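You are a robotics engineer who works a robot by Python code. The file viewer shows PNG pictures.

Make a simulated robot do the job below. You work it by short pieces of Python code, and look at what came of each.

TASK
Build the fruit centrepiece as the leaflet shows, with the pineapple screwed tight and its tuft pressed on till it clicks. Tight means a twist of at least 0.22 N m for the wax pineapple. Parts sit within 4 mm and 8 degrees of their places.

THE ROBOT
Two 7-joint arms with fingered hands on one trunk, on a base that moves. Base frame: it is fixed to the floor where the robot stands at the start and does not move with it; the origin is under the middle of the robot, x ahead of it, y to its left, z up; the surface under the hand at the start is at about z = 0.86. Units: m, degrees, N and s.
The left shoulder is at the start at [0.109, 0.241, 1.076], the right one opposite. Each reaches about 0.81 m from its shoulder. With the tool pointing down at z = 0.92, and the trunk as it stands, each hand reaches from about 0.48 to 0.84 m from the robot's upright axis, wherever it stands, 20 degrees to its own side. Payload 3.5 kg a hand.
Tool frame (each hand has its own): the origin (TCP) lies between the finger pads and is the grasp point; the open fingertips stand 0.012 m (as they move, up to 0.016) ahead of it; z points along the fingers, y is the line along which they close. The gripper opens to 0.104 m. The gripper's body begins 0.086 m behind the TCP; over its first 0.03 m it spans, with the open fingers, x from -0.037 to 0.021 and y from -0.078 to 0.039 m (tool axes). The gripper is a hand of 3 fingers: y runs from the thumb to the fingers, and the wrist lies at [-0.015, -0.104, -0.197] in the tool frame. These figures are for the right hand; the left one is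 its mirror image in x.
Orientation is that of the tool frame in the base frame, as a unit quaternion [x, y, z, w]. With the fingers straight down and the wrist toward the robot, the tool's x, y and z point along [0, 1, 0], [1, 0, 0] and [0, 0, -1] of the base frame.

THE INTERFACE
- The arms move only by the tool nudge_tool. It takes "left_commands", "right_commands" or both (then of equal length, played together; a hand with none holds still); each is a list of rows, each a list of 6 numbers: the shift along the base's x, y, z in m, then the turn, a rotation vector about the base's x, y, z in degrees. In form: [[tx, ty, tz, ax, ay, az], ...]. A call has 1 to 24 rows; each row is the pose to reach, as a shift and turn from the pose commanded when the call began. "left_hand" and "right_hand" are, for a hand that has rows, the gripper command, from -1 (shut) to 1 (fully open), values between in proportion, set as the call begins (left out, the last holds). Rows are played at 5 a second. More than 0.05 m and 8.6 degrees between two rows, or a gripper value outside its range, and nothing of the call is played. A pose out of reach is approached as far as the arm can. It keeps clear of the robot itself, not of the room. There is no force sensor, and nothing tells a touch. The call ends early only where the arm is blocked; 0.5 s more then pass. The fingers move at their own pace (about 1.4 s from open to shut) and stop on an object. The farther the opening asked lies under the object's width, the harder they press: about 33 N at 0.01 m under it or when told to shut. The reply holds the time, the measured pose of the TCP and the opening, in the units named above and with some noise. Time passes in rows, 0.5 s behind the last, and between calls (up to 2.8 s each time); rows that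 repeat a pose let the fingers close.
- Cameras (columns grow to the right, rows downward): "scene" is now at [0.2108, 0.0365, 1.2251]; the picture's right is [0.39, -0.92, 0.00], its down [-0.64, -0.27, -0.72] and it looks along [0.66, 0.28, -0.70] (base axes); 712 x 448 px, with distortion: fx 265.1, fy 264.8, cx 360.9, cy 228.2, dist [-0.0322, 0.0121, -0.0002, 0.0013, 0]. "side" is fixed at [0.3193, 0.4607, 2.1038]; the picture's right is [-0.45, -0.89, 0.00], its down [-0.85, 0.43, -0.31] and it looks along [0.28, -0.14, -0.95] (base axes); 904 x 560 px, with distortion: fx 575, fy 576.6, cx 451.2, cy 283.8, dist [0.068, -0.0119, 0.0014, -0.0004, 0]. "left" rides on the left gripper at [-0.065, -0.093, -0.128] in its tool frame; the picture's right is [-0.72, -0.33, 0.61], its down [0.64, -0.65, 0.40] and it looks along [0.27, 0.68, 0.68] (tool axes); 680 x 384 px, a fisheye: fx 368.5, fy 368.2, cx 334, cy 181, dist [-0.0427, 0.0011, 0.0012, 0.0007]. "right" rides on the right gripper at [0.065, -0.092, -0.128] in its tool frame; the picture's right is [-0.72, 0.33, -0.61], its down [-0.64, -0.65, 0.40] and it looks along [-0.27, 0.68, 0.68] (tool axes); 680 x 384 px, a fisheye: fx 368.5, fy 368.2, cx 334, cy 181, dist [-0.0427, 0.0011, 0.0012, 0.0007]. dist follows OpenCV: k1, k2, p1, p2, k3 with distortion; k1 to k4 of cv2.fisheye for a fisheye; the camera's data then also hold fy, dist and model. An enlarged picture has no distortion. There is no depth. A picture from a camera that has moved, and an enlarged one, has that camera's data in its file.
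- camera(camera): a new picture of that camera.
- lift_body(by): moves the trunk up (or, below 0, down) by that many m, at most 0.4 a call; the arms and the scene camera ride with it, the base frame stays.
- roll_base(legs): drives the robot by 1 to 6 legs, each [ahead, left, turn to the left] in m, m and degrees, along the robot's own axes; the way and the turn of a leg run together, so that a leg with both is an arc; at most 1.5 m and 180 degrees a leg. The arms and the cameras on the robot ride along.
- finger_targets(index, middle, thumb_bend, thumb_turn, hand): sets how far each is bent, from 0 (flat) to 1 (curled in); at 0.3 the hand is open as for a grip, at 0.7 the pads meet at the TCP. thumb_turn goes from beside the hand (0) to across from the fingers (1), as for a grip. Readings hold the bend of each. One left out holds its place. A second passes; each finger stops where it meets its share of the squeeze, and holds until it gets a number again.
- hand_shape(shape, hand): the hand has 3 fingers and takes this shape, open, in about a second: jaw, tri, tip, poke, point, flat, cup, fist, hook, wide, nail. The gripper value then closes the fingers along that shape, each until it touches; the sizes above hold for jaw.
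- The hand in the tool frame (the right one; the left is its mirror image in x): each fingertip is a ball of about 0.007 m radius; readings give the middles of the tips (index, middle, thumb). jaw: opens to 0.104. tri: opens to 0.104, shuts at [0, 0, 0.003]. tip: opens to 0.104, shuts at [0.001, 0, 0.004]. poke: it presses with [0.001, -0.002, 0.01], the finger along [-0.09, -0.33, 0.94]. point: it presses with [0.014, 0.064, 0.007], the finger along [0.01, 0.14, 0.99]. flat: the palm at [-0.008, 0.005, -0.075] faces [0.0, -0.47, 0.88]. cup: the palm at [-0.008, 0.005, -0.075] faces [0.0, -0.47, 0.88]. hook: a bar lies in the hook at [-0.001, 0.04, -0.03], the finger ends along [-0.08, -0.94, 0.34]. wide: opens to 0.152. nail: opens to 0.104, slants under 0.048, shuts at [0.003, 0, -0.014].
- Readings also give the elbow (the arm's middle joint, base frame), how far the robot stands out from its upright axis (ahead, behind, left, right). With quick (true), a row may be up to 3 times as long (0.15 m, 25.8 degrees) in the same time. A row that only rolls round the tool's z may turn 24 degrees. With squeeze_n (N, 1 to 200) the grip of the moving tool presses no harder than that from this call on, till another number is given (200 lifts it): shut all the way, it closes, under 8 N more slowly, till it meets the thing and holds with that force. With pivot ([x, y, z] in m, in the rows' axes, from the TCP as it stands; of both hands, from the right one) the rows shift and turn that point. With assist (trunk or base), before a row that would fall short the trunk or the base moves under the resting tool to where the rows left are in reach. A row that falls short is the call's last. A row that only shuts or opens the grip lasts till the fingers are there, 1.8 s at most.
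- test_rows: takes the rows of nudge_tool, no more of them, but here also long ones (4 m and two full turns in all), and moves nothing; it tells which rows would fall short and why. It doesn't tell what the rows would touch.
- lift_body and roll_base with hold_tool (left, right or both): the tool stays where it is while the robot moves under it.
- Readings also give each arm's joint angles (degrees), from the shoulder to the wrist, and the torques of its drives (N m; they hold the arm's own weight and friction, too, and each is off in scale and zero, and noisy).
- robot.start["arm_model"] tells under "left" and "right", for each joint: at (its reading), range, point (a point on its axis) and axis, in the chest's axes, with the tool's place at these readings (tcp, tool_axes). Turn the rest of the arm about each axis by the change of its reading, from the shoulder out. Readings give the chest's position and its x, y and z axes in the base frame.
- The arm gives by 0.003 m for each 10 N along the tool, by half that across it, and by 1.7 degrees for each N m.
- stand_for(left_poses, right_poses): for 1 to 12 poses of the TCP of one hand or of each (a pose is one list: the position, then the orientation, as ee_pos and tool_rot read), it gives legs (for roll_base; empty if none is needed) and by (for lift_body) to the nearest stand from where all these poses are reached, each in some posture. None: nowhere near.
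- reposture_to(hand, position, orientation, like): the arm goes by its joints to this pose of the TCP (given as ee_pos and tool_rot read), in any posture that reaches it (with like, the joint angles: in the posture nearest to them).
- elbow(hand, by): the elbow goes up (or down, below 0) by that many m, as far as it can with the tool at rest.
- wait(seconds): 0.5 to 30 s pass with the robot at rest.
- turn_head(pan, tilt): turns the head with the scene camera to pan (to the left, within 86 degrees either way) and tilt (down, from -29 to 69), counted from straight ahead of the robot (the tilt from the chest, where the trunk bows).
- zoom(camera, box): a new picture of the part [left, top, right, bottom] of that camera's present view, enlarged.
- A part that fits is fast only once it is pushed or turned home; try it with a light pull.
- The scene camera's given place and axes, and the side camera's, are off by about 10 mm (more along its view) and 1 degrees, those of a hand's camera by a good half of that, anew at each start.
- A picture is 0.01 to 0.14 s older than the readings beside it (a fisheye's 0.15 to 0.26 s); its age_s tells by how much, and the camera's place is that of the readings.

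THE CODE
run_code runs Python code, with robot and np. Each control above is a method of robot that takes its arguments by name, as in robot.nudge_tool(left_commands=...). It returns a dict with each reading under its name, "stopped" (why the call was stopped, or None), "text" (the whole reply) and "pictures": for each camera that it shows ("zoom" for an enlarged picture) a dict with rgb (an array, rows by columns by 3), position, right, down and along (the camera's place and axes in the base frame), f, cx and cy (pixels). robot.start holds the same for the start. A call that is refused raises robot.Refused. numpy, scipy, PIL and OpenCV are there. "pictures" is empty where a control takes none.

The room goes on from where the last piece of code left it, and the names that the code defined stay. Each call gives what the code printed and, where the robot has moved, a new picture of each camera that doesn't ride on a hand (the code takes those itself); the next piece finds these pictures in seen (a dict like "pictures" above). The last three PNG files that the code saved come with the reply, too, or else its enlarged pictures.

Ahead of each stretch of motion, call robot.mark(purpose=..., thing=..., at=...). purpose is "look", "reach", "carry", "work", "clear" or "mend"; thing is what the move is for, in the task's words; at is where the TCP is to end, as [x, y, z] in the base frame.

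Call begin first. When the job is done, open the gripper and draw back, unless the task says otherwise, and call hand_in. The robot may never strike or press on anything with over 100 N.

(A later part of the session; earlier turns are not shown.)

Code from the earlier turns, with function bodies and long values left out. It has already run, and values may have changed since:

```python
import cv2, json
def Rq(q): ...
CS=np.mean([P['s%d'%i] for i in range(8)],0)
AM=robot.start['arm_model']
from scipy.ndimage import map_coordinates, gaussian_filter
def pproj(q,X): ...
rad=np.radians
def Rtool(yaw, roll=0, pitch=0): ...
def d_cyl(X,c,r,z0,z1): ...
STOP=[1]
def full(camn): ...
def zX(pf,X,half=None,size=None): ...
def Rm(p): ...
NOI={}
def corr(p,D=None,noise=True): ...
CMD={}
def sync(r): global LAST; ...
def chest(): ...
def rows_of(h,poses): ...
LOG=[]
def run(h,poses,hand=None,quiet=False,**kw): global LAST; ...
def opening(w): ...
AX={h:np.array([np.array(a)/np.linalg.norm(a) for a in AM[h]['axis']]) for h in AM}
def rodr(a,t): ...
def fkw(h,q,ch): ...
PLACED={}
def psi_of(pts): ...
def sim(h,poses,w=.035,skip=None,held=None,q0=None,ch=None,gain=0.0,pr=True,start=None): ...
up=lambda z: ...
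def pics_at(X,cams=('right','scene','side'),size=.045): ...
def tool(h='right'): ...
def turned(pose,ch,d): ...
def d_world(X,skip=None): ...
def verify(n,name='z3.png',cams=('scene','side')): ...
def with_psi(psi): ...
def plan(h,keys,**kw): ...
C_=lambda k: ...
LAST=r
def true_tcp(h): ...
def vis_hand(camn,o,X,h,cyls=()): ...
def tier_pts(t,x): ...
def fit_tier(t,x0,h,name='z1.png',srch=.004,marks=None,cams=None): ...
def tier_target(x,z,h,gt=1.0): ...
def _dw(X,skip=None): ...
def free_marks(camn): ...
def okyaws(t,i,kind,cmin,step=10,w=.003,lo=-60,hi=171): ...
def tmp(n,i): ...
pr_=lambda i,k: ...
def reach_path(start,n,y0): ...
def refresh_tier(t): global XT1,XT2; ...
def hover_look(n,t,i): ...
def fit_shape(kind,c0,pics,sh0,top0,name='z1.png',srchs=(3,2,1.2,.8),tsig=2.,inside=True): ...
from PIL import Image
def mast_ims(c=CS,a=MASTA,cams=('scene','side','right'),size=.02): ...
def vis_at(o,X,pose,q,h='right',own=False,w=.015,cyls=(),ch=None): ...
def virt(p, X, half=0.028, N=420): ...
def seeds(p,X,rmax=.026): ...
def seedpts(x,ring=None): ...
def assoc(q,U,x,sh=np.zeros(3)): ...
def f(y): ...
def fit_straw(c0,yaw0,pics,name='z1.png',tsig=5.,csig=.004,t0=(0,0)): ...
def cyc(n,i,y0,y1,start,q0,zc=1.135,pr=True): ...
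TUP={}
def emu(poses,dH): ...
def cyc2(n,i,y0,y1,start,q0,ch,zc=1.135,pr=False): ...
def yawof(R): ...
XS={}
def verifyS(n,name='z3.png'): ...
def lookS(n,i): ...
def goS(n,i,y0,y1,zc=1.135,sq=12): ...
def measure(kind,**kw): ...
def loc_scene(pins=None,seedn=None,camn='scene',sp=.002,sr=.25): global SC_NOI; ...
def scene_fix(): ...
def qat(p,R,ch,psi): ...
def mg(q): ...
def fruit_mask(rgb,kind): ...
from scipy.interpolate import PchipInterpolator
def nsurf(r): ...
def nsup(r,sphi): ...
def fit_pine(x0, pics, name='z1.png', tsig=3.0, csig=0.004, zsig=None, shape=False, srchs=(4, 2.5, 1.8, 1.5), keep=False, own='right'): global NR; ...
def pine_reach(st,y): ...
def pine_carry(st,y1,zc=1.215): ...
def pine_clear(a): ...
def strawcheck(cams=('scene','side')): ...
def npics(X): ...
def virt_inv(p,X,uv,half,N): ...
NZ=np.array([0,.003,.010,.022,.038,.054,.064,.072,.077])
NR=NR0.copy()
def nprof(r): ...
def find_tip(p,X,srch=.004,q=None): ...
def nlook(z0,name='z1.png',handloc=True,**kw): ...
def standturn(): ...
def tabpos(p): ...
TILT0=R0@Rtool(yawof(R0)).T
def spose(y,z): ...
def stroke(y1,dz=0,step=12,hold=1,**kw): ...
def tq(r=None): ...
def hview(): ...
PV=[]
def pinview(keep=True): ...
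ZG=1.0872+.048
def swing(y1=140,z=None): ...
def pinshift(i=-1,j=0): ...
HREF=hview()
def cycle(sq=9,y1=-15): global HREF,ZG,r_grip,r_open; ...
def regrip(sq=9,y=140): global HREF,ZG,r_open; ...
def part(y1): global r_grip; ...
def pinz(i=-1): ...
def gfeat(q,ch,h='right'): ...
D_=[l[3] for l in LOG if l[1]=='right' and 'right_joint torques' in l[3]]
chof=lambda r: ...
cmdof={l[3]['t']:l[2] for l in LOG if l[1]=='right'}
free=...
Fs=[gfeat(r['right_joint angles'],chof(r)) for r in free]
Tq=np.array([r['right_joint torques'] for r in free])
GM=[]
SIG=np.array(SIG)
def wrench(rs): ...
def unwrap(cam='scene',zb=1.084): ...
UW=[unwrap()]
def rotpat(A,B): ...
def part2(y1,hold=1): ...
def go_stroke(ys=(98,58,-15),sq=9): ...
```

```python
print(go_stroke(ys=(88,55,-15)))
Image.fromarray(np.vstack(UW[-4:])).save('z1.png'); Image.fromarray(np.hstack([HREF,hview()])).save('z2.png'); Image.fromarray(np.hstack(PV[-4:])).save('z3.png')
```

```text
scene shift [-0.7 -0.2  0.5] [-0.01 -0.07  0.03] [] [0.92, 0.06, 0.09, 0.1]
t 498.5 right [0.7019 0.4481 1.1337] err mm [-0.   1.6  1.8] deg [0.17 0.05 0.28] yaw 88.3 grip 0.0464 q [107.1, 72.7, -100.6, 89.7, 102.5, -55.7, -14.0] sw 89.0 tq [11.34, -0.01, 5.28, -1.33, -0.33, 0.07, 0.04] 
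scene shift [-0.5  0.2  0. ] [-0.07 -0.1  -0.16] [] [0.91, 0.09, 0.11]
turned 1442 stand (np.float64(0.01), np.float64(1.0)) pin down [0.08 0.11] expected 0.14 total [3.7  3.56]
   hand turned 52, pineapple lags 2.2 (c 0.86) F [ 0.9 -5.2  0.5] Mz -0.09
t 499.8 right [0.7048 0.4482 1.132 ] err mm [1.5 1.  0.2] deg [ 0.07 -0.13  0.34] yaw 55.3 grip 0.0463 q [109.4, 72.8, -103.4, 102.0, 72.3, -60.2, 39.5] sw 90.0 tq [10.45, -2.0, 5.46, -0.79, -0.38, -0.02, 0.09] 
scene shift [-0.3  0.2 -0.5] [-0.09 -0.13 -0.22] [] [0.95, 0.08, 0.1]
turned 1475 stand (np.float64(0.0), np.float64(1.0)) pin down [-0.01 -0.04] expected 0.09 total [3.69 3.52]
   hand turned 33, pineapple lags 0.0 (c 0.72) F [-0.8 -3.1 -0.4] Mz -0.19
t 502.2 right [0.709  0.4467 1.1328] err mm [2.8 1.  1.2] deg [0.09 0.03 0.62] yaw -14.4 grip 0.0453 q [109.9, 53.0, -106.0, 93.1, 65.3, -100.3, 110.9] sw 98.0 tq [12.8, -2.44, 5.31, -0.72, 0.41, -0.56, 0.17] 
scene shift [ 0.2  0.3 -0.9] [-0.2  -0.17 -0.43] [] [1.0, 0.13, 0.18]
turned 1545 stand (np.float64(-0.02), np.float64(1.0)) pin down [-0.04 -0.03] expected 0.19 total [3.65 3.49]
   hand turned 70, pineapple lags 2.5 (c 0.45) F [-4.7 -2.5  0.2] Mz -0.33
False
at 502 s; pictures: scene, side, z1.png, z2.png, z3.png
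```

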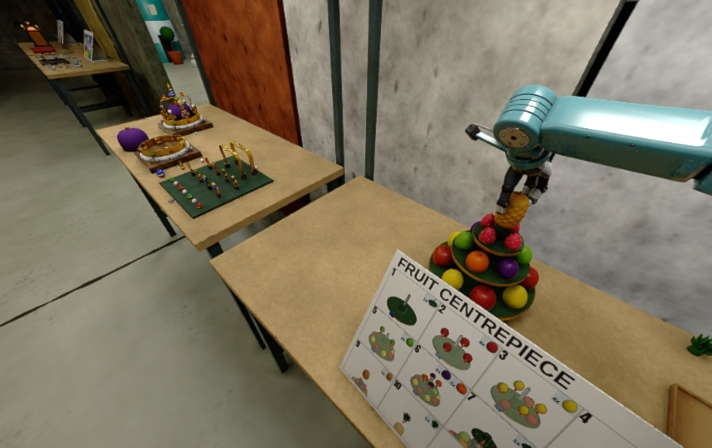

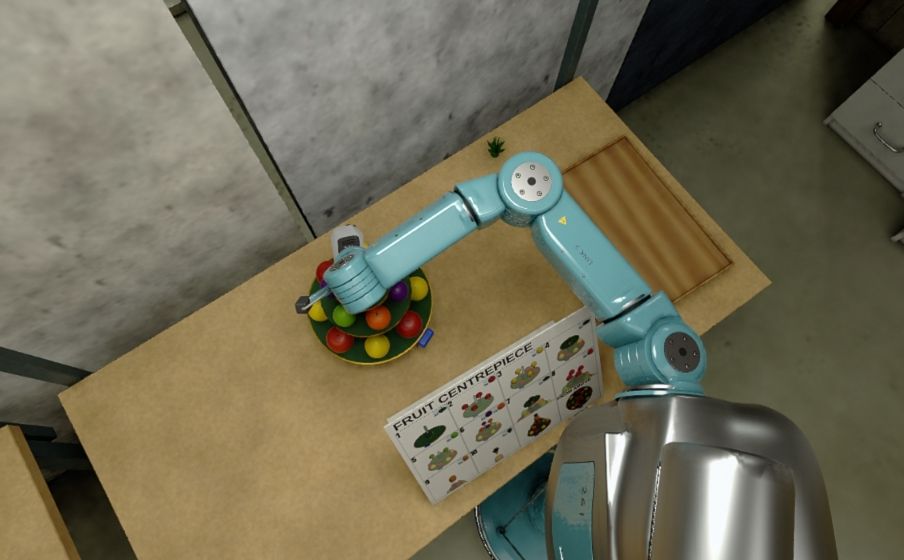

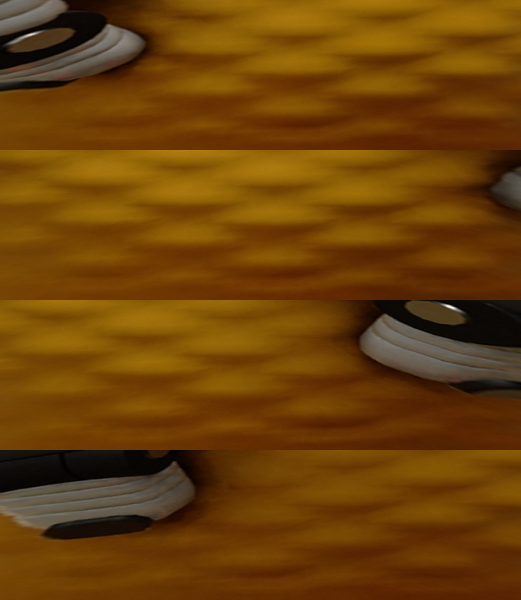

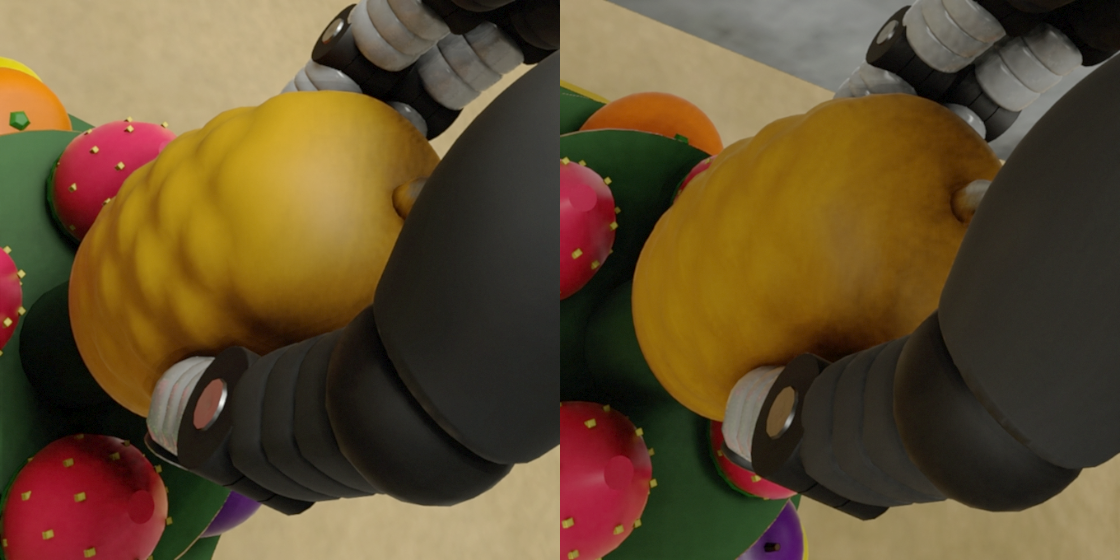

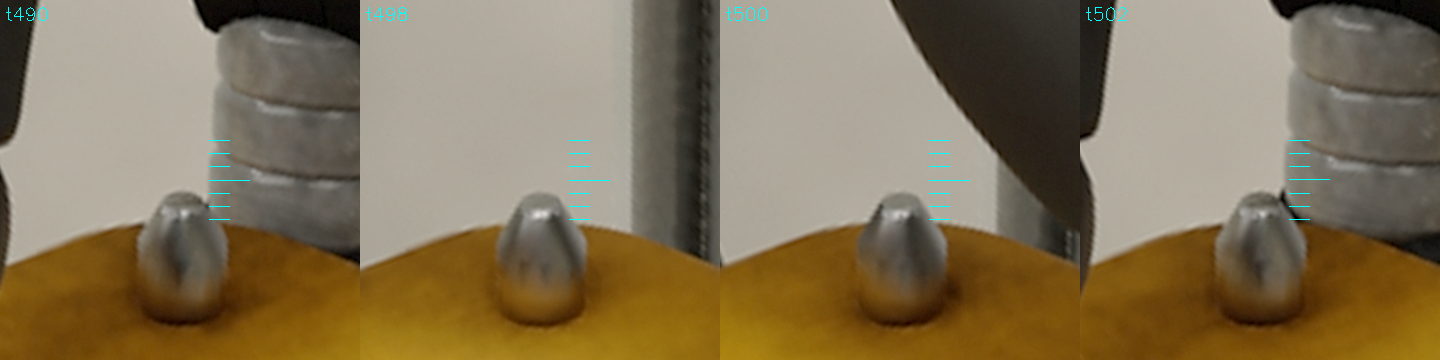

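```python
ks=sorted(k[1] for k in NOI if k[0]=='scene')[-7:]; print([(k,(NOI['scene',k][:3]*1000).round(1),np.degrees(NOI['scene',k][3:]).round(2)) for k in ks])
good=np.mean([NOI['scene',k] for k in ks[:4]],0); SC_NOI=good.copy(); NOI['scene',STOP[0]]=good.copy(); XS0={k:v.copy() for k,v in XS.items()}
for m in ('S1','S3','S4'):
    x_,ne,sd=fit_straw(XS[m][:3],np.degrees(XS[m][5]),pics_at(XS[m][:3],('scene','right','side'),size=.034),None,csig=.003); d=x_-XS[m]
    az=lambda v:np.degrees(np.arctan2(*(v[:2]-CS[:2])[::-1]))
    print(m,'moved',(d[:3]*1000).round(1),'az %.1f -> %.1f'%(az(XS[m]),az(x_)),'own turn %.1f'%np.degrees(d[5]),'tilt',np.degrees(x_[3:5]).round(1),ne,sd)
for n in ('O2','P1','P2'):
    if n in PLACED: verify(n,name=None,cams=('scene','side'))
pinview(); print(pinz())
z=zX(full('scene'),np.r_[CS[:2],1.06],size=.11); im,pj,el=virt(z,np.r_[CS[:2],1.06],half=.085,N=800); Image.fromarray((255*(im/255.)**.65).astype(np.uint8)).save('z1.png')
Image.fromarray(np.hstack(PV[-5:])).save('z3.png'); print(LAST['right_fingertips'],wrench(LAST))
```

```text
[(187, array([-0.8,  0. ,  0.4]), array([-0.01, -0.07, -0.01])), (188, array([-0.9, -0. ,  0.2]), array([ 0.  , -0.08,  0.  ])), (189, array([-0.8, -0.1,  0.4]), array([-0.02, -0.08, -0.02])), (191, array([-0.7, -0.2,  0.5]), array([-0.01, -0.07,  0.03])), (192, array([-0.5,  0.2,  0. ]), array([-0.07, -0.1 , -0.16])), (193, array([-0.3,  0.2, -0.5]), array([-0.09, -0.13, -0.22])), (194, array([ 0.2,  0.3, -0.9]), array([-0.2 , -0.17, -0.43]))]
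S1 moved [-0.7 -0.8  0.6] az 73.2 -> 73.8 own turn -2.0 tilt [-0.3  0.3] ['7/11', '8/9', '0/0'] sd [0.7 0.4 0.6] mm [0.3 0.4] deg
S3 moved [-0.8  0.2  0. ] az -104.4 -> -105.7 own turn -1.2 tilt [ 0.2 -0.6] ['8/11', '0/1', '0/0'] sd [1.6 0.4 1.3] mm [0.5 0.8] deg
S4 moved [-1.6  0.1  1.2] az 164.0 -> 164.5 own turn -1.6 tilt [-0.  0.] ['8/14', '9/9', '0/0'] sd [0.5 0.3 0.5] mm [0.3 0.4] deg
O2 off (mm) [ 0.3 -0.   0.7] tilt [-0.1 -0.2] [81, 72] [1, 1] sd [0.3 0.2 0.6] mm [0.4 0.5] deg
P1 off (mm) [-0.2  0.8  0.8] tilt [-0.5  0.2] [84, 58] [1, 1] sd [0.3 0.2 0.6] mm [0.4 0.5] deg
P2 off (mm) [ 1.   0.1 -0.1] tilt [0.2 0.3] [30, 27] [0, 0] sd [0.4 0.3 0.7] mm [2.3 2.4] deg
[4.0112 3.8658]
[[0.0067, 0.0264, 0.0039], [-0.0115, 0.0269, 0.003], [-0.0028, -0.0352, 0.0031]] (array([-4.7427, -2.4567,  0.2067, -0.0369,  0.045 , -0.329 ]), array([0.6175, 0.7209, 0.5208, 0.1337, 0.1184, 0.0882]), array([-1.3819, -0.1324,  0.175 ,  0.652 ,  1.0525, -0.6559,  0.0575]))
at 502 s; pictures: z1.png, z3.png
```

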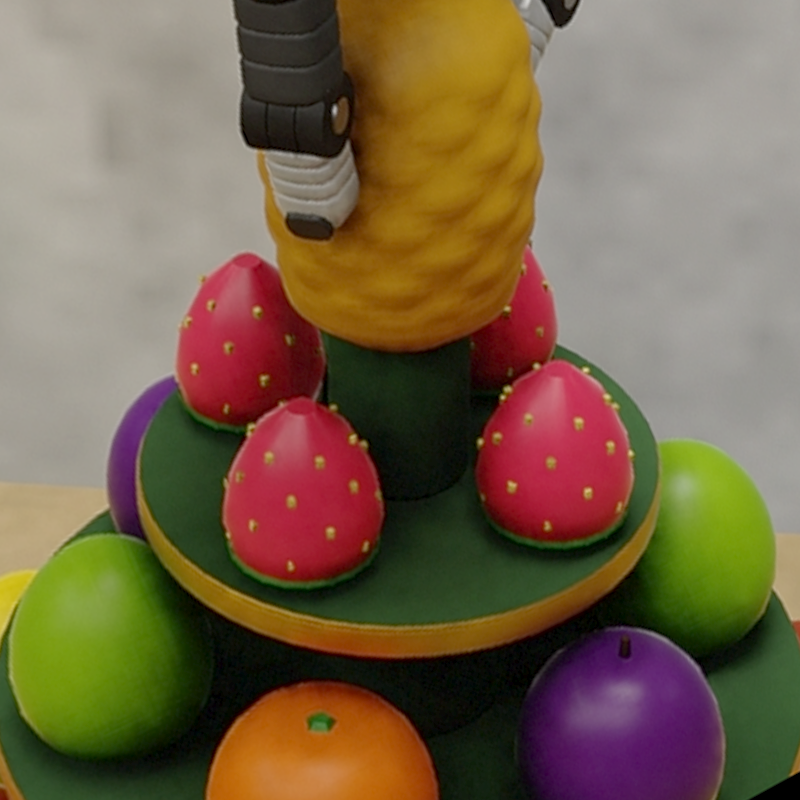

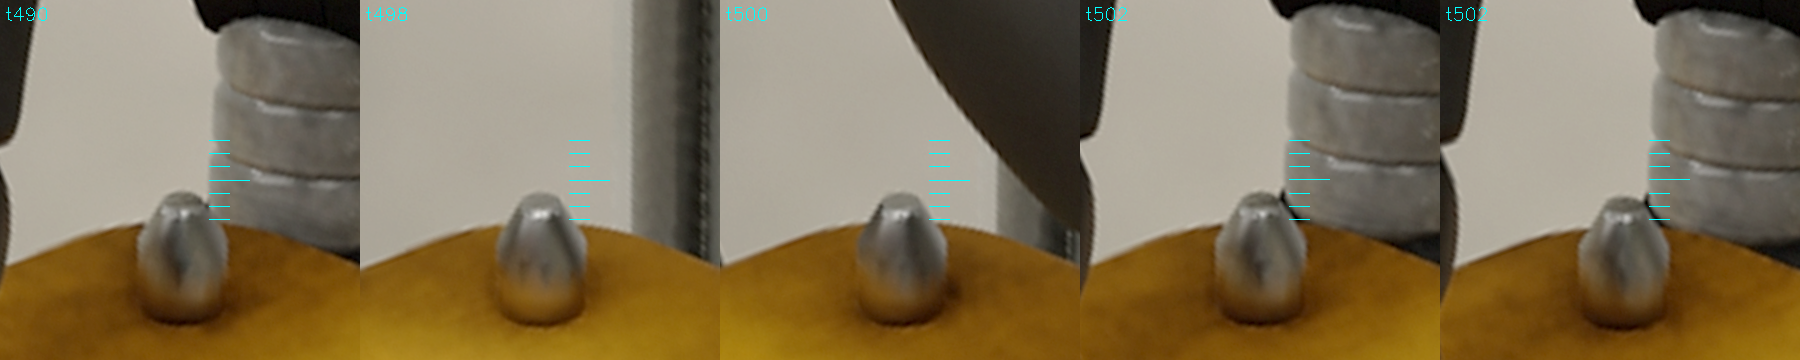

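```python
def hold_read(n=6):
    global LAST
    rs=[LAST]
    for _ in range(n):
        r=robot.wait(seconds=.5); rs.append({k:v for k,v in r.items() if k!='pictures'}); LAST=r
    STOP[0]+=1; NOI['scene',STOP[0]]=SC_NOI
    print('each Mz',[float(wrench(r)[0][5].round(2)) for r in rs],'yaw lag',[float(round(yawof(Rq(r['right_tool_rot']))-yawof(CMD['right'][1]),2)) for r in rs])
    F,sd,dt=wrench(rs); print('mean F',F[:3].round(1),'M',F[3:].round(3),'sd Mz %.3f'%sd[5],dt.round(2)); return rs
RS1=hold_read(5)
```

```text
each Mz [-0.33, -0.33, -0.35, -0.25, -0.21, -0.26] yaw lag [0.62, 0.62, 0.71, 0.62, 0.62, 0.62]
mean F [-4.7 -2.5 -0.5] M [-0.111 -0.044 -0.322] sd Mz 0.058 [-1.33 -0.12 -0.4   0.83  1.04 -0.72  0.02]
at 505 s; pictures: scene, side
```

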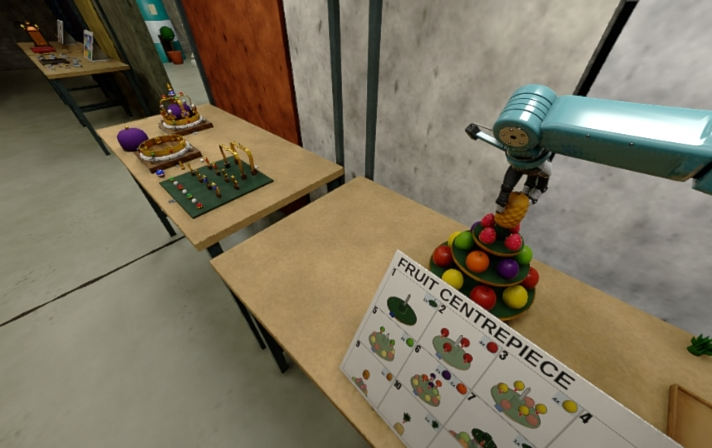

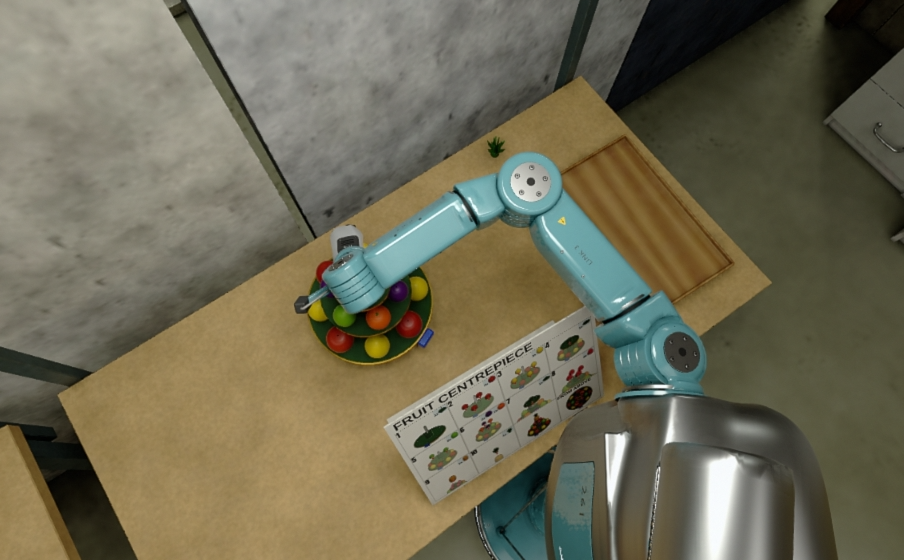

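```python
ZG+=.0002
run('right',[CMD['right']]+swing(102),hand=opening(.072)); r_open=LAST; NOI['scene',STOP[0]]=SC_NOI
strawcheck(); pinview(); print('pin',pinz()); UW.append(unwrap()); print('turn back on release',rotpat(UW[-2],UW[-1]))
run('right',[CMD['right']],hand=-1,squeeze_n=15,quiet=True); print('closed',wrench(LAST)[0].round(2),LAST['right_fingertips'])
def part3(y1):
    y0=yawof(TILT0.T@CMD['right'][1]); run('right',stroke(y1,0,step=6)); NOI['scene',STOP[0]]=SC_NOI
    pinview(); UW.append(unwrap()); d,c=rotpat(UW[-2],UW[-1]); F=wrench(LAST)[0]
    print('hand turned %.0f, pineapple %.1f (c %.2f)'%(y0-y1,-d,c),'pin',pinz().round(2),'stand',standturn(),'F',F[:3].round(1),'Mz %.2f'%F[5],'yaw lag %.2f'%(yawof(tool()[1])-yawof(CMD['right'][1])),LAST['right_fingertips'])
part3(82)
Image.fromarray(np.vstack(UW[-3:])).save('z1.png'); Image.fromarray(np.hstack(PV[-3:])).save('z3.png')
```

```text
t 508.3 right [0.7014 0.4462 1.1328] err mm [-0.1  0.2  0.6] deg [ 0.28 -0.13  0.29] yaw 102.3 grip 0.0699 q [104.1, 70.0, -98.3, 81.9, 114.0, -60.3, -35.6] sw 90.0 tq [11.42, -2.25, 5.89, -1.0, 0.28, 0.63, 0.12] 
S1 moved [ 0.2 -0.3 -0.1] r 38.6 az 72.7 z 1.0637 tilt [-0.   0.3] ['7/12', '4/4']
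S2 moved [-0.  -0.5 -0.2] r 39.3 az -13.9 z 1.0634 tilt [ 0.6 -0. ] ['2/5', '0/0']
S3 moved [-0.8  0.1 -0.1] r 37.8 az -105.7 z 1.0637 tilt [0.1 0. ] ['8/10', '9/9']
S4 moved [-0.   0.5 -0.1] r 37.6 az 163.3 z 1.0637 tilt [0.1 0.1] ['9/15', '9/9']
pin [3.9083 3.7596]
turn back on release (0.0, 0.77)
closed [ 0.54  0.05 -1.35  0.11 -0.   -0.  ] [[0.0061, 0.0281, 0.0039], [-0.0116, 0.0282, 0.0046], [0.0001, -0.0352, 0.0039]]
t 511.4 right [0.7006 0.4473 1.1341] err mm [-1.5  0.6  1.9] deg [0.07 0.04 1.  ] yaw 83.0 grip 0.0436 q [106.6, 73.3, -100.5, 92.5, 96.9, -54.7, -4.9] sw 89.0 tq [11.06, -1.72, 5.83, -2.48, -0.29, 0.81, 0.41] 
hand turned 20, pineapple 8.8 (c 0.93) pin [4.01 3.86] stand (np.float64(-0.01), np.float64(1.0)) F [ 2.1 -0.1 -0.6] Mz -0.43 yaw lag 1.00 [[0.0072, 0.026, 0.003], [-0.0104, 0.0271, 0.0039], [-0.0039, -0.0335, 0.0029]]
at 511 s; pictures: scene, side, z1.png, z3.png
```

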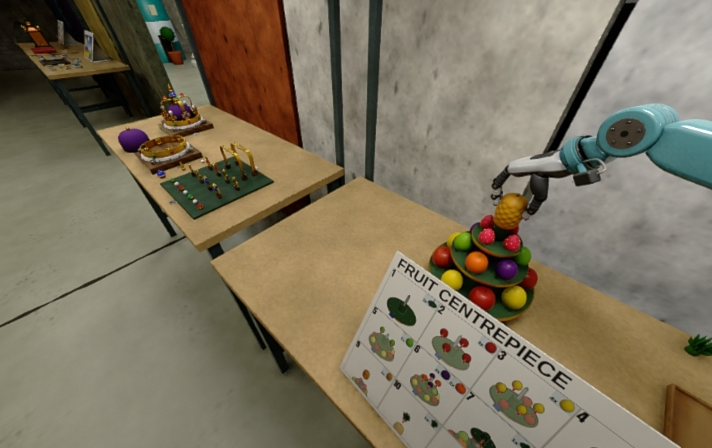

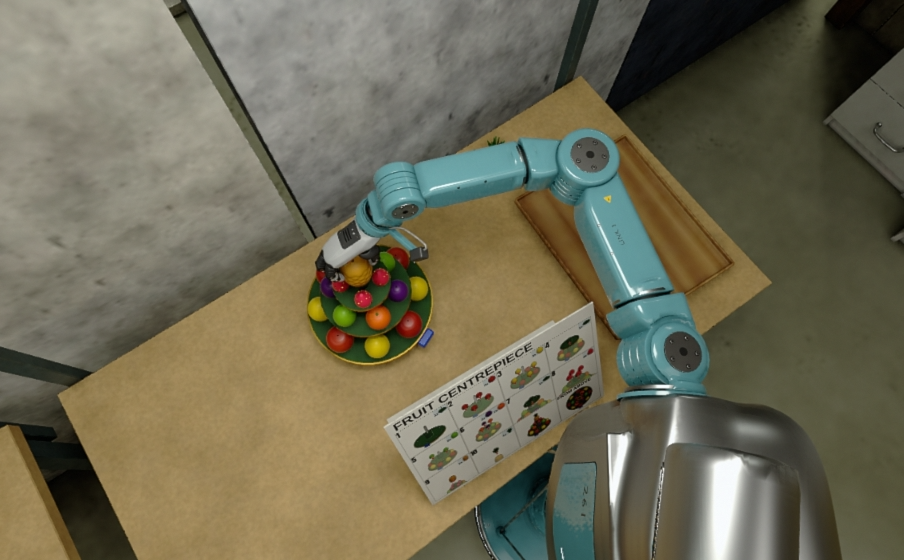

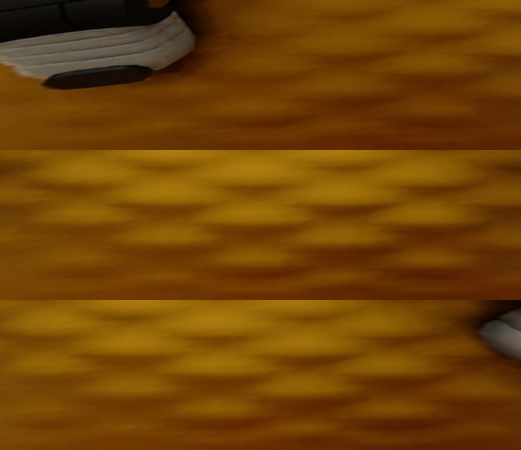

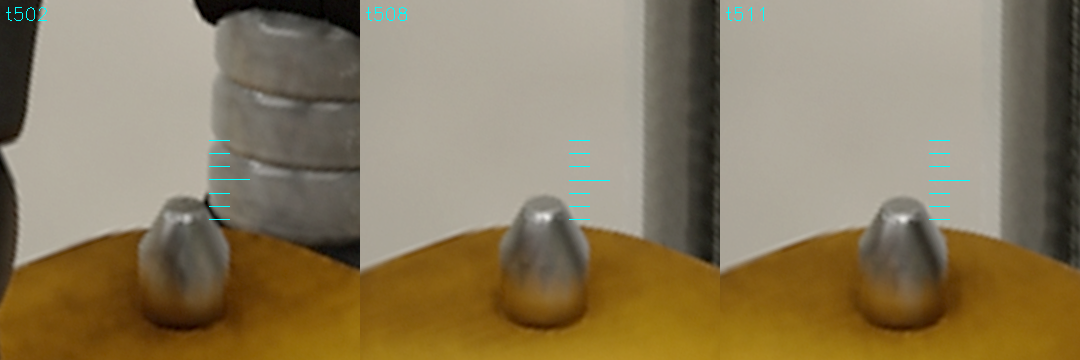

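```python
p0,R0=CMD['right']; z0=pinz()
run('right',[(p0+up(z),R0) for z in (.002,.004,.0055,.0055)]); NOI['scene',STOP[0]]=SC_NOI
pinview(); print('pin rose',(z0-pinz()).round(2),'wrench',wrench(LAST)[0].round(2),'stand',standturn())
ims=[]
TU=np.array([.9345,.0165,.859])
def tuft_model(c,hc=.016,rc=.011):
    a=np.linspace(0,2*np.pi,49); return [np.c_[c[0]+rc*np.cos(a),c[1]+rc*np.sin(a),np.full(49,c[2]+z)] for z in (0,hc)]
TUP['scene2']=zX(full('scene'),TU+up(.025),size=.05)
for k,p in TUP.items():
    if p is None: continue
    im,pj,el=virt(p,TU+up(.025),half=.04,N=520); im=(255*(im/255.)**.55).astype(np.uint8).copy(); print(k,el,corr(p)['position'])
    for X in tuft_model(TU+[-.0035,-.001,0]): cv2.polylines(im,[np.round(pj(X)*16).astype(np.int32)],False,(0,255,255),1,cv2.LINE_AA,4)
    ims.append(im)
Image.fromarray(np.hstack(ims)).save('z1.png')
```

```text
t 512.3 right [0.7011 0.4457 1.1343] err mm [-1.  -1.  -3.4] deg [-0.16  0.05  1.12] yaw 83.1 grip 0.0426 q [106.8, 73.3, -100.3, 92.2, 97.2, -55.3, -5.1] sw 89.0 tq [14.39, -0.34, 8.26, -2.29, -0.54, 1.17, 0.46] 
pin rose [-0.05 -0.05] wrench [ 2.34 -2.83  6.38  0.04 -0.09 -0.58] stand (np.float64(-0.01), np.float64(1.0))
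scene 36.88246149519488 [0.2003 0.2744 1.4679]
side 58.15106236367214 [0.3191 0.4575 2.1028]
scene2 35.657045933290966 [0.1704 0.3055 1.4701]
at 512 s; pictures: scene, side, z1.png
```

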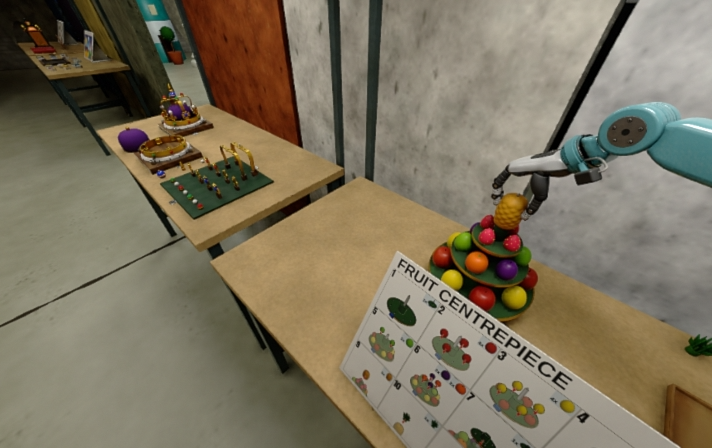

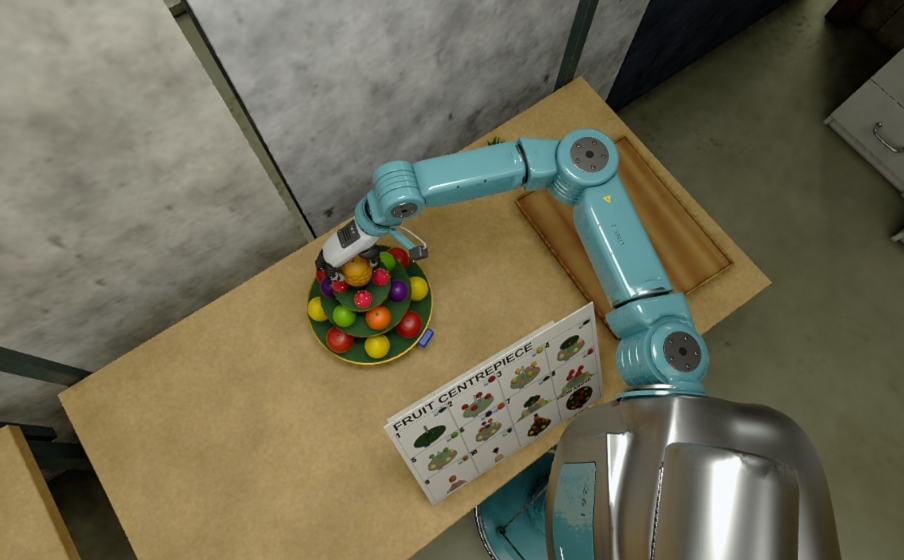

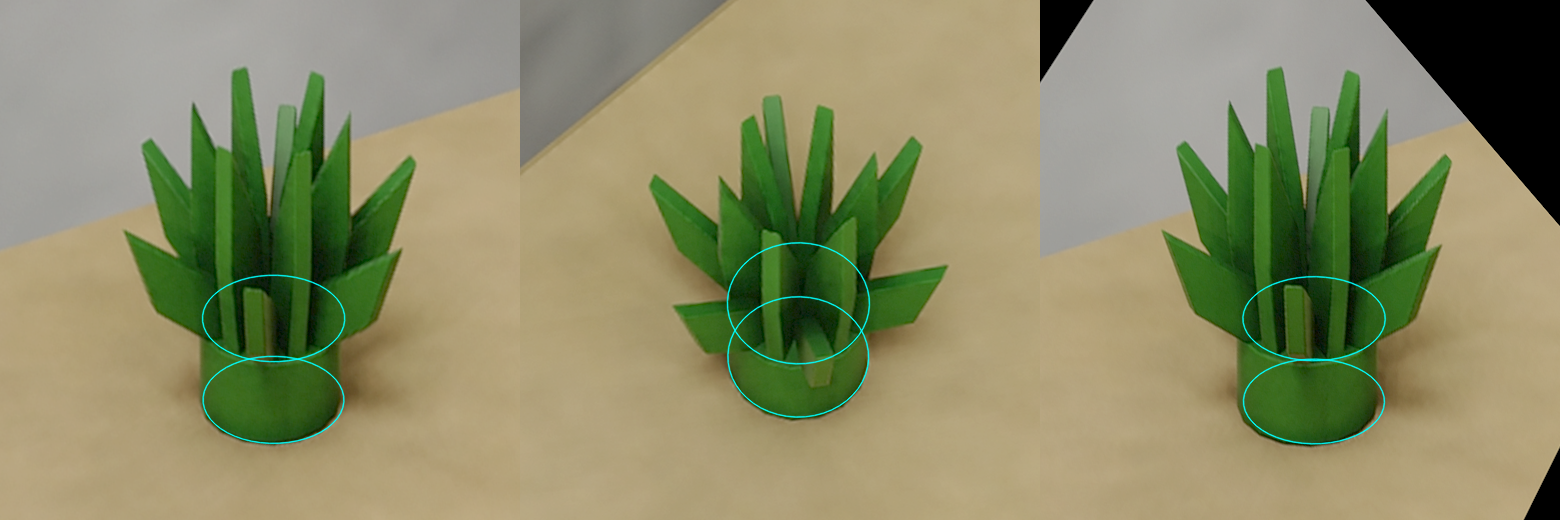

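```python
PINE=True
_d_world0=d_world
def d_world(X,skip=None):
    d=_d_world0(X,skip)
    return d if skip=='N' else np.minimum(d,np.minimum(d_cyl(X,CS,.0287,1.084,1.162),d_cyl(X,CS,.003,1.1,1.171)))
# leaf tips picked in the re-projected views (520 px, half 0.04)
Xc=TU+up(.025)
pts={'o_near':((257,288),(300,386)),'o_left':((124,231),(153,305)),'o_right':((401,249),(427,265)),'o_farleft':((148,140),(133,176)),'o_farright':((412,157),(397,138)),
     'm_nearleft':((222,147),(250,231)),'m_nearright':((303,151),(331,218)),'m_left':((193,102),(200,177)),'m_right':((350,112),(355,152)),'m_far':((287,105),(252,96)),'i_a':((240,68),(229,116)),'i_b':((317,72),(305,106))}
def rayX(p,uv): X=virt_inv(p,Xc,uv,.04,520); o=corr(p)['position']; return o,(X-o)/np.linalg.norm(X-o)
def tri2(rs):
    A=sum(np.eye(3)-np.outer(d,d) for o,d in rs); X=np.linalg.solve(A,sum((np.eye(3)-np.outer(d,d))@o for o,d in rs)); return X,max(np.linalg.norm(np.cross(X-o,d)) for o,d in rs)
TC=np.array([.931,.0158,.859])
for k,(a,b) in pts.items():
    X,e=tri2([rayX(TUP['scene'],a),rayX(TUP['side'],b)]); d=X-TC; print(k,'r %.1f az %.0f z %.1f err %.1f'%(np.hypot(*d[:2])*1000,np.degrees(np.arctan2(d[1],d[0]))%360,d[2]*1000,e*1000))
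def tuft_reach(st,y,z=.019,c=None):
    c=TC if c is None else c; R=Rtool(y); p=c+up(z)+R@np.array([.0025,.001,0]); p0,R0=st; y0=yawof(R0)
    return plan('right',[(np.r_[p0[:2],1.215],R0),(np.r_[p0[:2]+.35*(p[:2]-p0[:2]),1.19],Rtool(y0+.4*(y-y0))),(p+up(.12),R),(p,R)],start=st,blend=[.022,.07,.07],slow_start=.008,slow_end=.006)
a=tuft_reach(CMD['right'],9.5); r1=sim('right',a,.036)
print(robot.test_rows(right_commands=rows_of('right',a[::2]+[a[-1]]))['text'][:300])
def tuft_carry(st,y1):
    R=Rtool(y1); p=np.r_[CS[:2],1.1705+.008+.0135]+R@np.array([.002,.001,0]); p0,R0=st; y0=yawof(R0)
    return plan('right',[(np.r_[p0[:2]+[-.01,.01],.97],R0),(np.r_[p0[:2]+.6*(p[:2]-p0[:2]),1.21],Rtool(y0+.6*(y1-y0))),(np.r_[p[:2],1.225],R),(p,R)],start=st,blend=[.05,.08,.025],slow_end=.006)
for y1 in (80,98): sim('right',tuft_carry(a[-1],y1),.012,q0=r1['q'])
```

```text
o_near r 31.3 az 154 z 44.5 err 1.8
o_left r 23.9 az 92 z 39.3 err 0.1
o_right r 24.1 az 215 z 39.8 err 0.2
o_farleft r 23.5 az 34 z 39.8 err 0.1
o_farright r 23.6 az 273 z 40.2 err 0.2
m_nearleft r 12.6 az 125 z 56.1 err 0.1
m_nearright r 12.7 az 183 z 56.5 err 0.2
m_left r 11.9 az 66 z 56.3 err 0.0
m_right r 12.0 az 245 z 56.0 err 0.1
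m_far r 22.8 az 334 z 40.4 err 0.1
i_a r 11.4 az 5 z 56.0 err 0.2
i_b r 11.2 az 302 z 56.4 err 0.1
n 23 hand 0.001 leaf 0.207 arm 0.083 margin 6(j3) err 0.000 dq 59 psi 77..147 end 141 L 0.569 [ 29.  80. -80.  36. 153. -17. -26.]
every row is in reach
right fingertips at the last pose, as now bent (base frame): [[0.957, 0.03, 0.875], [0.96, 0.012, 0.875], [0.898, 0.013, 0.876]]
n 21 hand 0.014 leaf 0.238 arm 0.084 margin 15(j5) err 0.000 dq 23 psi 50..142 end 53 L 0.445 [ 62.  60. -25.  92.  74. -88.  -2.]
n 21 hand 0.014 leaf 0.255 arm 0.092 margin 15(j5) err 0.000 dq 23 psi 50..142 end 53 L 0.474 [ 67.  60. -31.  83.  86. -89. -23.]
at 512 s; pictures: scene, side
```

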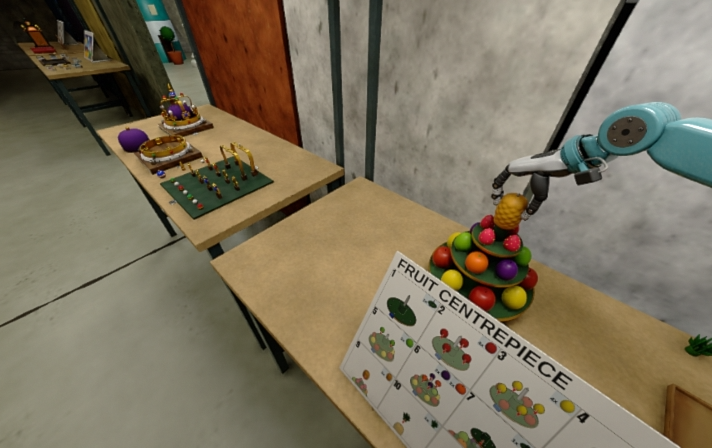

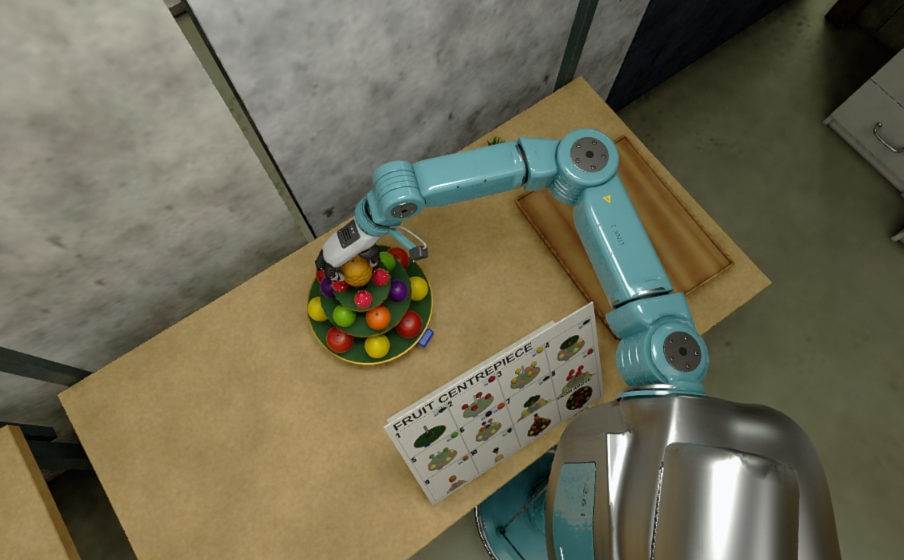

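```python
TOFF=np.array([-.003,.0005,0])   # TCP relative to the collar's axis, tool axes
def tuft_path(st,y,z=.019,c=None,zs=1.19,u=.35,za=.12,pitch=0):
    c=TC if c is None else c; R=Rtool(y); p=c+up(z)+R@TOFF; p0,R0=st; y0=yawof(R0)
    return plan('right',[(np.r_[p0[:2]+u*(p[:2]-p0[:2]),zs],Rtool(y0+(u+.05)*(y-y0))),(p+up(za),R),(p,R)],start=st,blend=[.07,.06],slow_end=.006)
p0,R0=CMD['right']; top=(np.r_[p0[:2],1.21],R0); q=np.array(LAST['right_joint angles']); ch=chest()
qt=sim('right',[(p0+up(z),R0) for z in (.02,.04,.06)]+[top],.036,'N')['q']
for dH,dz in ((0,0),(-8,-.03),(-16,-.07)):
    s_,c_=turned(top,ch,dH); c_=(c_[0]+up(dz),c_[1])
    for psi in (None,70,55,40):
        o=qat(*s_,c_,psi or -psi_of(fkw('right',qt,ch)[2]))
        a=tuft_path(s_,-5.5); print(dH,dz,psi,'start',o[0].round(0),end=' '); r1=sim('right',a,.036,q0=o[0],ch=c_)
        print('          carry',end=' '); sim('right',tuft_carry(a[-1],95),.012,q0=r1['q'],ch=c_)
```

```text
n 4 hand 0.060 leaf 0.215 arm 0.126 margin 48(j3) err 0.000 dq 3 psi 85..89 end 85 L 0.453 [114.  71. -97.  90.  99. -66.  -3.]
0 0 None start [ 118.   71. -102.   90.  100.  -65.   -4.] n 21 hand 0.001 leaf 0.253 arm 0.095 margin 3(j3) err 0.000 dq 23 psi 76..157 end 157 L 0.560 [  70.   80. -136.   44.  130.  -10.   24.]
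          carry n 22 hand 0.013 leaf 0.254 arm 0.103 margin 0(j3) err 0.000 dq 31 psi 74..155 end 86 L 0.469 [112.  70. -98.  84. 109. -66. -23.]
0 0 70 start [ 89.  70. -63.  90.  90. -75.  -3.] n 21 hand 0.001 leaf 0.253 arm 0.093 margin 32(j3) err 0.000 dq 8 psi 72..149 end 149 L 0.560 [  56.   81. -114.   44.  114.  -12.   32.]
          carry n 22 hand 0.013 leaf 0.254 arm 0.101 margin 28(j3) err 0.000 dq 16 psi 73..146 end 76 L 0.469 [ 92.  70. -71.  84. 101. -73. -21.]
0 0 55 start [ 70.  63. -34.  90.  80. -86.  -4.] n 21 hand 0.001 leaf 0.253 arm 0.090 margin 30(j6) err 0.000 dq 9 psi 58..140 end 140 L 0.560 [ 34.  82. -84.  44. 102. -16.  37.]
          carry n 22 hand 0.013 leaf 0.254 arm 0.092 margin 23(j6) err 0.000 dq 9 psi 51..139 end 54 L 0.469 [ 67.  61. -31.  84.  85. -88. -20.]
0 0 40 start [ 62.  54. -16.  90.  69. -97.  -7.] n 21 hand 0.001 leaf 0.253 arm 0.021 margin 19(j6) err 0.000 dq 17 psi 39..57 end 39 L 0.560 [  5.  51.  41.  44.  30. -48.  10.]
          carry n 22 hand 0.013 leaf 0.254 arm 0.022 margin 25(j6) err 0.000 dq 24 psi 40..113 end 113 L 0.469 [-33. 120.  30.  84. 135. -50. -34.]
-8 -0.03 None start [ 125.   69. -106.   87.  103.  -67.   -4.] n 19 hand 0.001 leaf 0.261 arm 0.083 margin 8(j3) err 0.000 dq 9 psi 79..143 end 143 L 0.556 [  86.   74. -138.   47.  102.  -18.   43.]
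          carry n 22 hand 0.013 leaf 0.254 arm 0.089 margin 4(j3) err 0.000 dq 14 psi 81..140 end 98 L 0.502 [ 121.   53. -111.   72.  122.  -63.  -29.]
-8 -0.03 70 start [ 98.  69. -69.  87.  92. -78.  -3.] n 19 hand 0.001 leaf 0.261 arm 0.079 margin 37(j6) err 0.000 dq 7 psi 72..126 end 126 L 0.556 [  64.   77. -101.   47.   86.  -25.   44.]
          carry n 22 hand 0.013 leaf 0.254 arm 0.086 margin 34(j6) err 0.000 dq 8 psi 71..124 end 73 L 0.502 [ 97.  53. -71.  72. 100. -77. -23.]
-8 -0.03 55 start [ 78.  63. -40.  87.  82. -88.  -3.] n 19 hand 0.001 leaf 0.261 arm 0.074 margin 27(j6) err 0.000 dq 6 psi 58..112 end 112 L 0.556 [ 40.  76. -65.  47.  75. -30.  42.]
          carry n 22 hand 0.013 leaf 0.254 arm 0.074 margin 21(j6) err 0.000 dq 8 psi 49..112 end 52 L 0.502 [ 82.  47. -41.  72.  83. -90. -23.]
-8 -0.03 40 start [ 69.  54. -21.  87.  71. -99.  -6.] n 19 hand 0.001 leaf 0.261 arm 0.038 margin 17(j6) err 0.000 dq 22 psi 43..69 end 58 L 0.556 [ 16.  59.   8.  47.  40. -48.  23.]
          carry n 22 hand 0.013 leaf 0.254 arm 0.042 margin 14(j2) err 0.001 dq 16 psi 59..114 end 114 L 0.502 [-47. 132.  47.  72. 138. -55. -36.]
-16 -0.07 None start [ 132.   66. -109.   83.  107.  -71.   -6.] n 17 hand 0.001 leaf 0.262 arm 0.071 margin 17(j3) err 0.000 dq 7 psi 84..130 end 130 L 0.556 [  90.   66. -129.   46.   93.  -28.   43.]
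          carry n 22 hand 0.013 leaf 0.254 arm 0.076 margin 15(j3) err 0.000 dq 9 psi 92..128 end 97 L 0.542 [ 117.   36. -103.   54.  125.  -70.  -34.]
-16 -0.07 70 start [109.  66. -77.  83.  96. -81.  -4.] n 17 hand 0.001 leaf 0.262 arm 0.068 margin 34(j6) err 0.000 dq 6 psi 72..112 end 112 L 0.556 [ 74.  69. -97.  46.  78. -35.  42.]
          carry n 22 hand 0.013 leaf 0.254 arm 0.074 margin 31(j6) err 0.000 dq 7 psi 74..110 end 75 L 0.542 [105.  36. -76.  54. 104. -80. -30.]
-16 -0.07 55 start [ 90.  62. -48.  83.  85. -91.  -3.] n 17 hand 0.001 leaf 0.262 arm 0.062 margin 24(j6) err 0.000 dq 6 psi 57..93 end 93 L 0.556 [ 55.  68. -63.  46.  64. -42.  38.]
          carry n 22 hand 0.013 leaf 0.254 arm 0.060 margin 22(j6) err 0.000 dq 7 psi 53..93 end 55 L 0.542 [ 95.  32. -52.  54.  86. -90. -29.]
-16 -0.07 40 start [  79.   54.  -27.   83.   74. -101.   -5.] n 17 hand 0.001 leaf 0.262 arm 0.051 margin 14(j6) err 0.000 dq 6 psi 43..70 end 70 L 0.556 [ 41.  62. -28.  46.  48. -50.  30.]
          carry n 22 hand 0.013 leaf 0.254 arm 0.047 margin 16(j6) err 0.000 dq 7 psi 38..71 end 39 L 0.542 [ 90.  27. -36.  54.  72. -97. -30.]
at 512 s; pictures: none, as the robot has not moved
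```

```python
p0,R0=CMD['right']; UW.append(unwrap()); robot.mark(purpose='clear',thing='pineapple',at=[float(p0[0]),float(p0[1]),1.21])
pr_=p0-up(.003); a=[(pr_,R0),(pr_,R0)]+plan('right',[(np.r_[p0[:2],1.21],R0)],start=(pr_,R0),slow_start=.01,slow_end=.014)
run('right',a,hand=opening(.070)); NOI['scene',STOP[0]]=SC_NOI
UW.append(unwrap()); pinview(); print('turn since grip',rotpat(UW[-2],UW[-1]),'pin',pinz(),'stand',standturn())
q=np.array(LAST['right_joint angles']); o=qat(*CMD['right'],chest(),68); dz=o[1][2]-fkw('right',q,chest())[2][3][2]; print('elbow by',dz)
robot.mark(purpose='reach',thing='tuft',at=(TC+up(.0135)).tolist())
cm=CMD['right']; r=robot.elbow(hand='right',by=float(dz)); sync(r); print(r['right_joint angles'],-psi_of(fkw('right',r['right_joint angles'],chest())[2]),(CMD['right'][0]-cm[0])*1000)
NOI['scene',STOP[0]]=SC_NOI; strawcheck()
a=tuft_path(CMD['right'],-5.5); r1=sim('right',a,.036); sim('right',tuft_carry(a[-1],95),.012,q0=r1['q'])
print(robot.test_rows(right_commands=rows_of('right',a))['text'][:300])
pcs=pics_at(np.r_[CS[:2],1.125],('scene','side'),size=.07); pcs[0]['tip']=False
xpn=fit_pine(np.r_[CS[:2],1.0835,0,0],pcs,tsig=1)
```

```text
t 514.2 right [0.7025 0.4466 1.2095] err mm [ 0.4 -0.1 -0.5] deg [0.07 0.04 0.2 ] yaw 82.2 grip 0.0721 q [116.7, 71.1, -99.2, 89.0, 100.0, -65.6, -4.2] sw 83.0 tq [11.32, -4.5, 5.91, -1.48, 0.0, 0.78, 0.16] 
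turn since grip (0.25, 0.91) pin [3.9518 3.7529] stand (np.float64(-0.01), np.float64(1.0))
elbow by -0.04701112044086564
[87.5, 69.4, -61.3, 89.1, 89.6, -75.8, -3.3] 71.24511094282356 [-0.1294 -0.1688 -0.8   ]
S1 moved [ 0.2 -0.1 -0. ] r 38.6 az 72.4 z 1.0637 tilt [-0.1  0.1] ['7/12', '8/9']
S2 moved [-1.2  1.1 -1.1] r 37.9 az -12.7 z 1.0622 tilt [-1.7 -1.4] ['1/4', '0/0']
S3 moved [-0.2  0.1  0. ] r 37.7 az -105.9 z 1.0638 tilt [0.1 0.1] ['8/10', '9/9']
S4 moved [-0.1  0.2  0.2] r 37.7 az 163.1 z 1.0639 tilt [ 0.2 -0. ] ['9/16', '9/10']
n 21 hand 0.001 leaf 0.253 arm 0.092 margin 35(j3) err 0.000 dq 8 psi 72..148 end 148 L 0.561 [  54.   81. -112.   43.  114.  -13.   32.]
n 22 hand 0.013 leaf 0.254 arm 0.101 margin 31(j3) err 0.000 dq 16 psi 72..145 end 75 L 0.470 [ 91.  69. -69.  84. 100. -73. -21.]
every row is in reach
right fingertips at the last pose, as now bent (base frame): [[0.974, 0.015, 0.876], [0.972, -0.002, 0.875], [0.889, 0.018, 0.877]]
pine bottom [0.7036 0.4443 1.0838] tilt [-0.09 -0.18] [86, 85] [0, 1] sd [0.5 0.4 0.6] [0.3 0.3]
at 516 s; pictures: scene, side, z1.png
```

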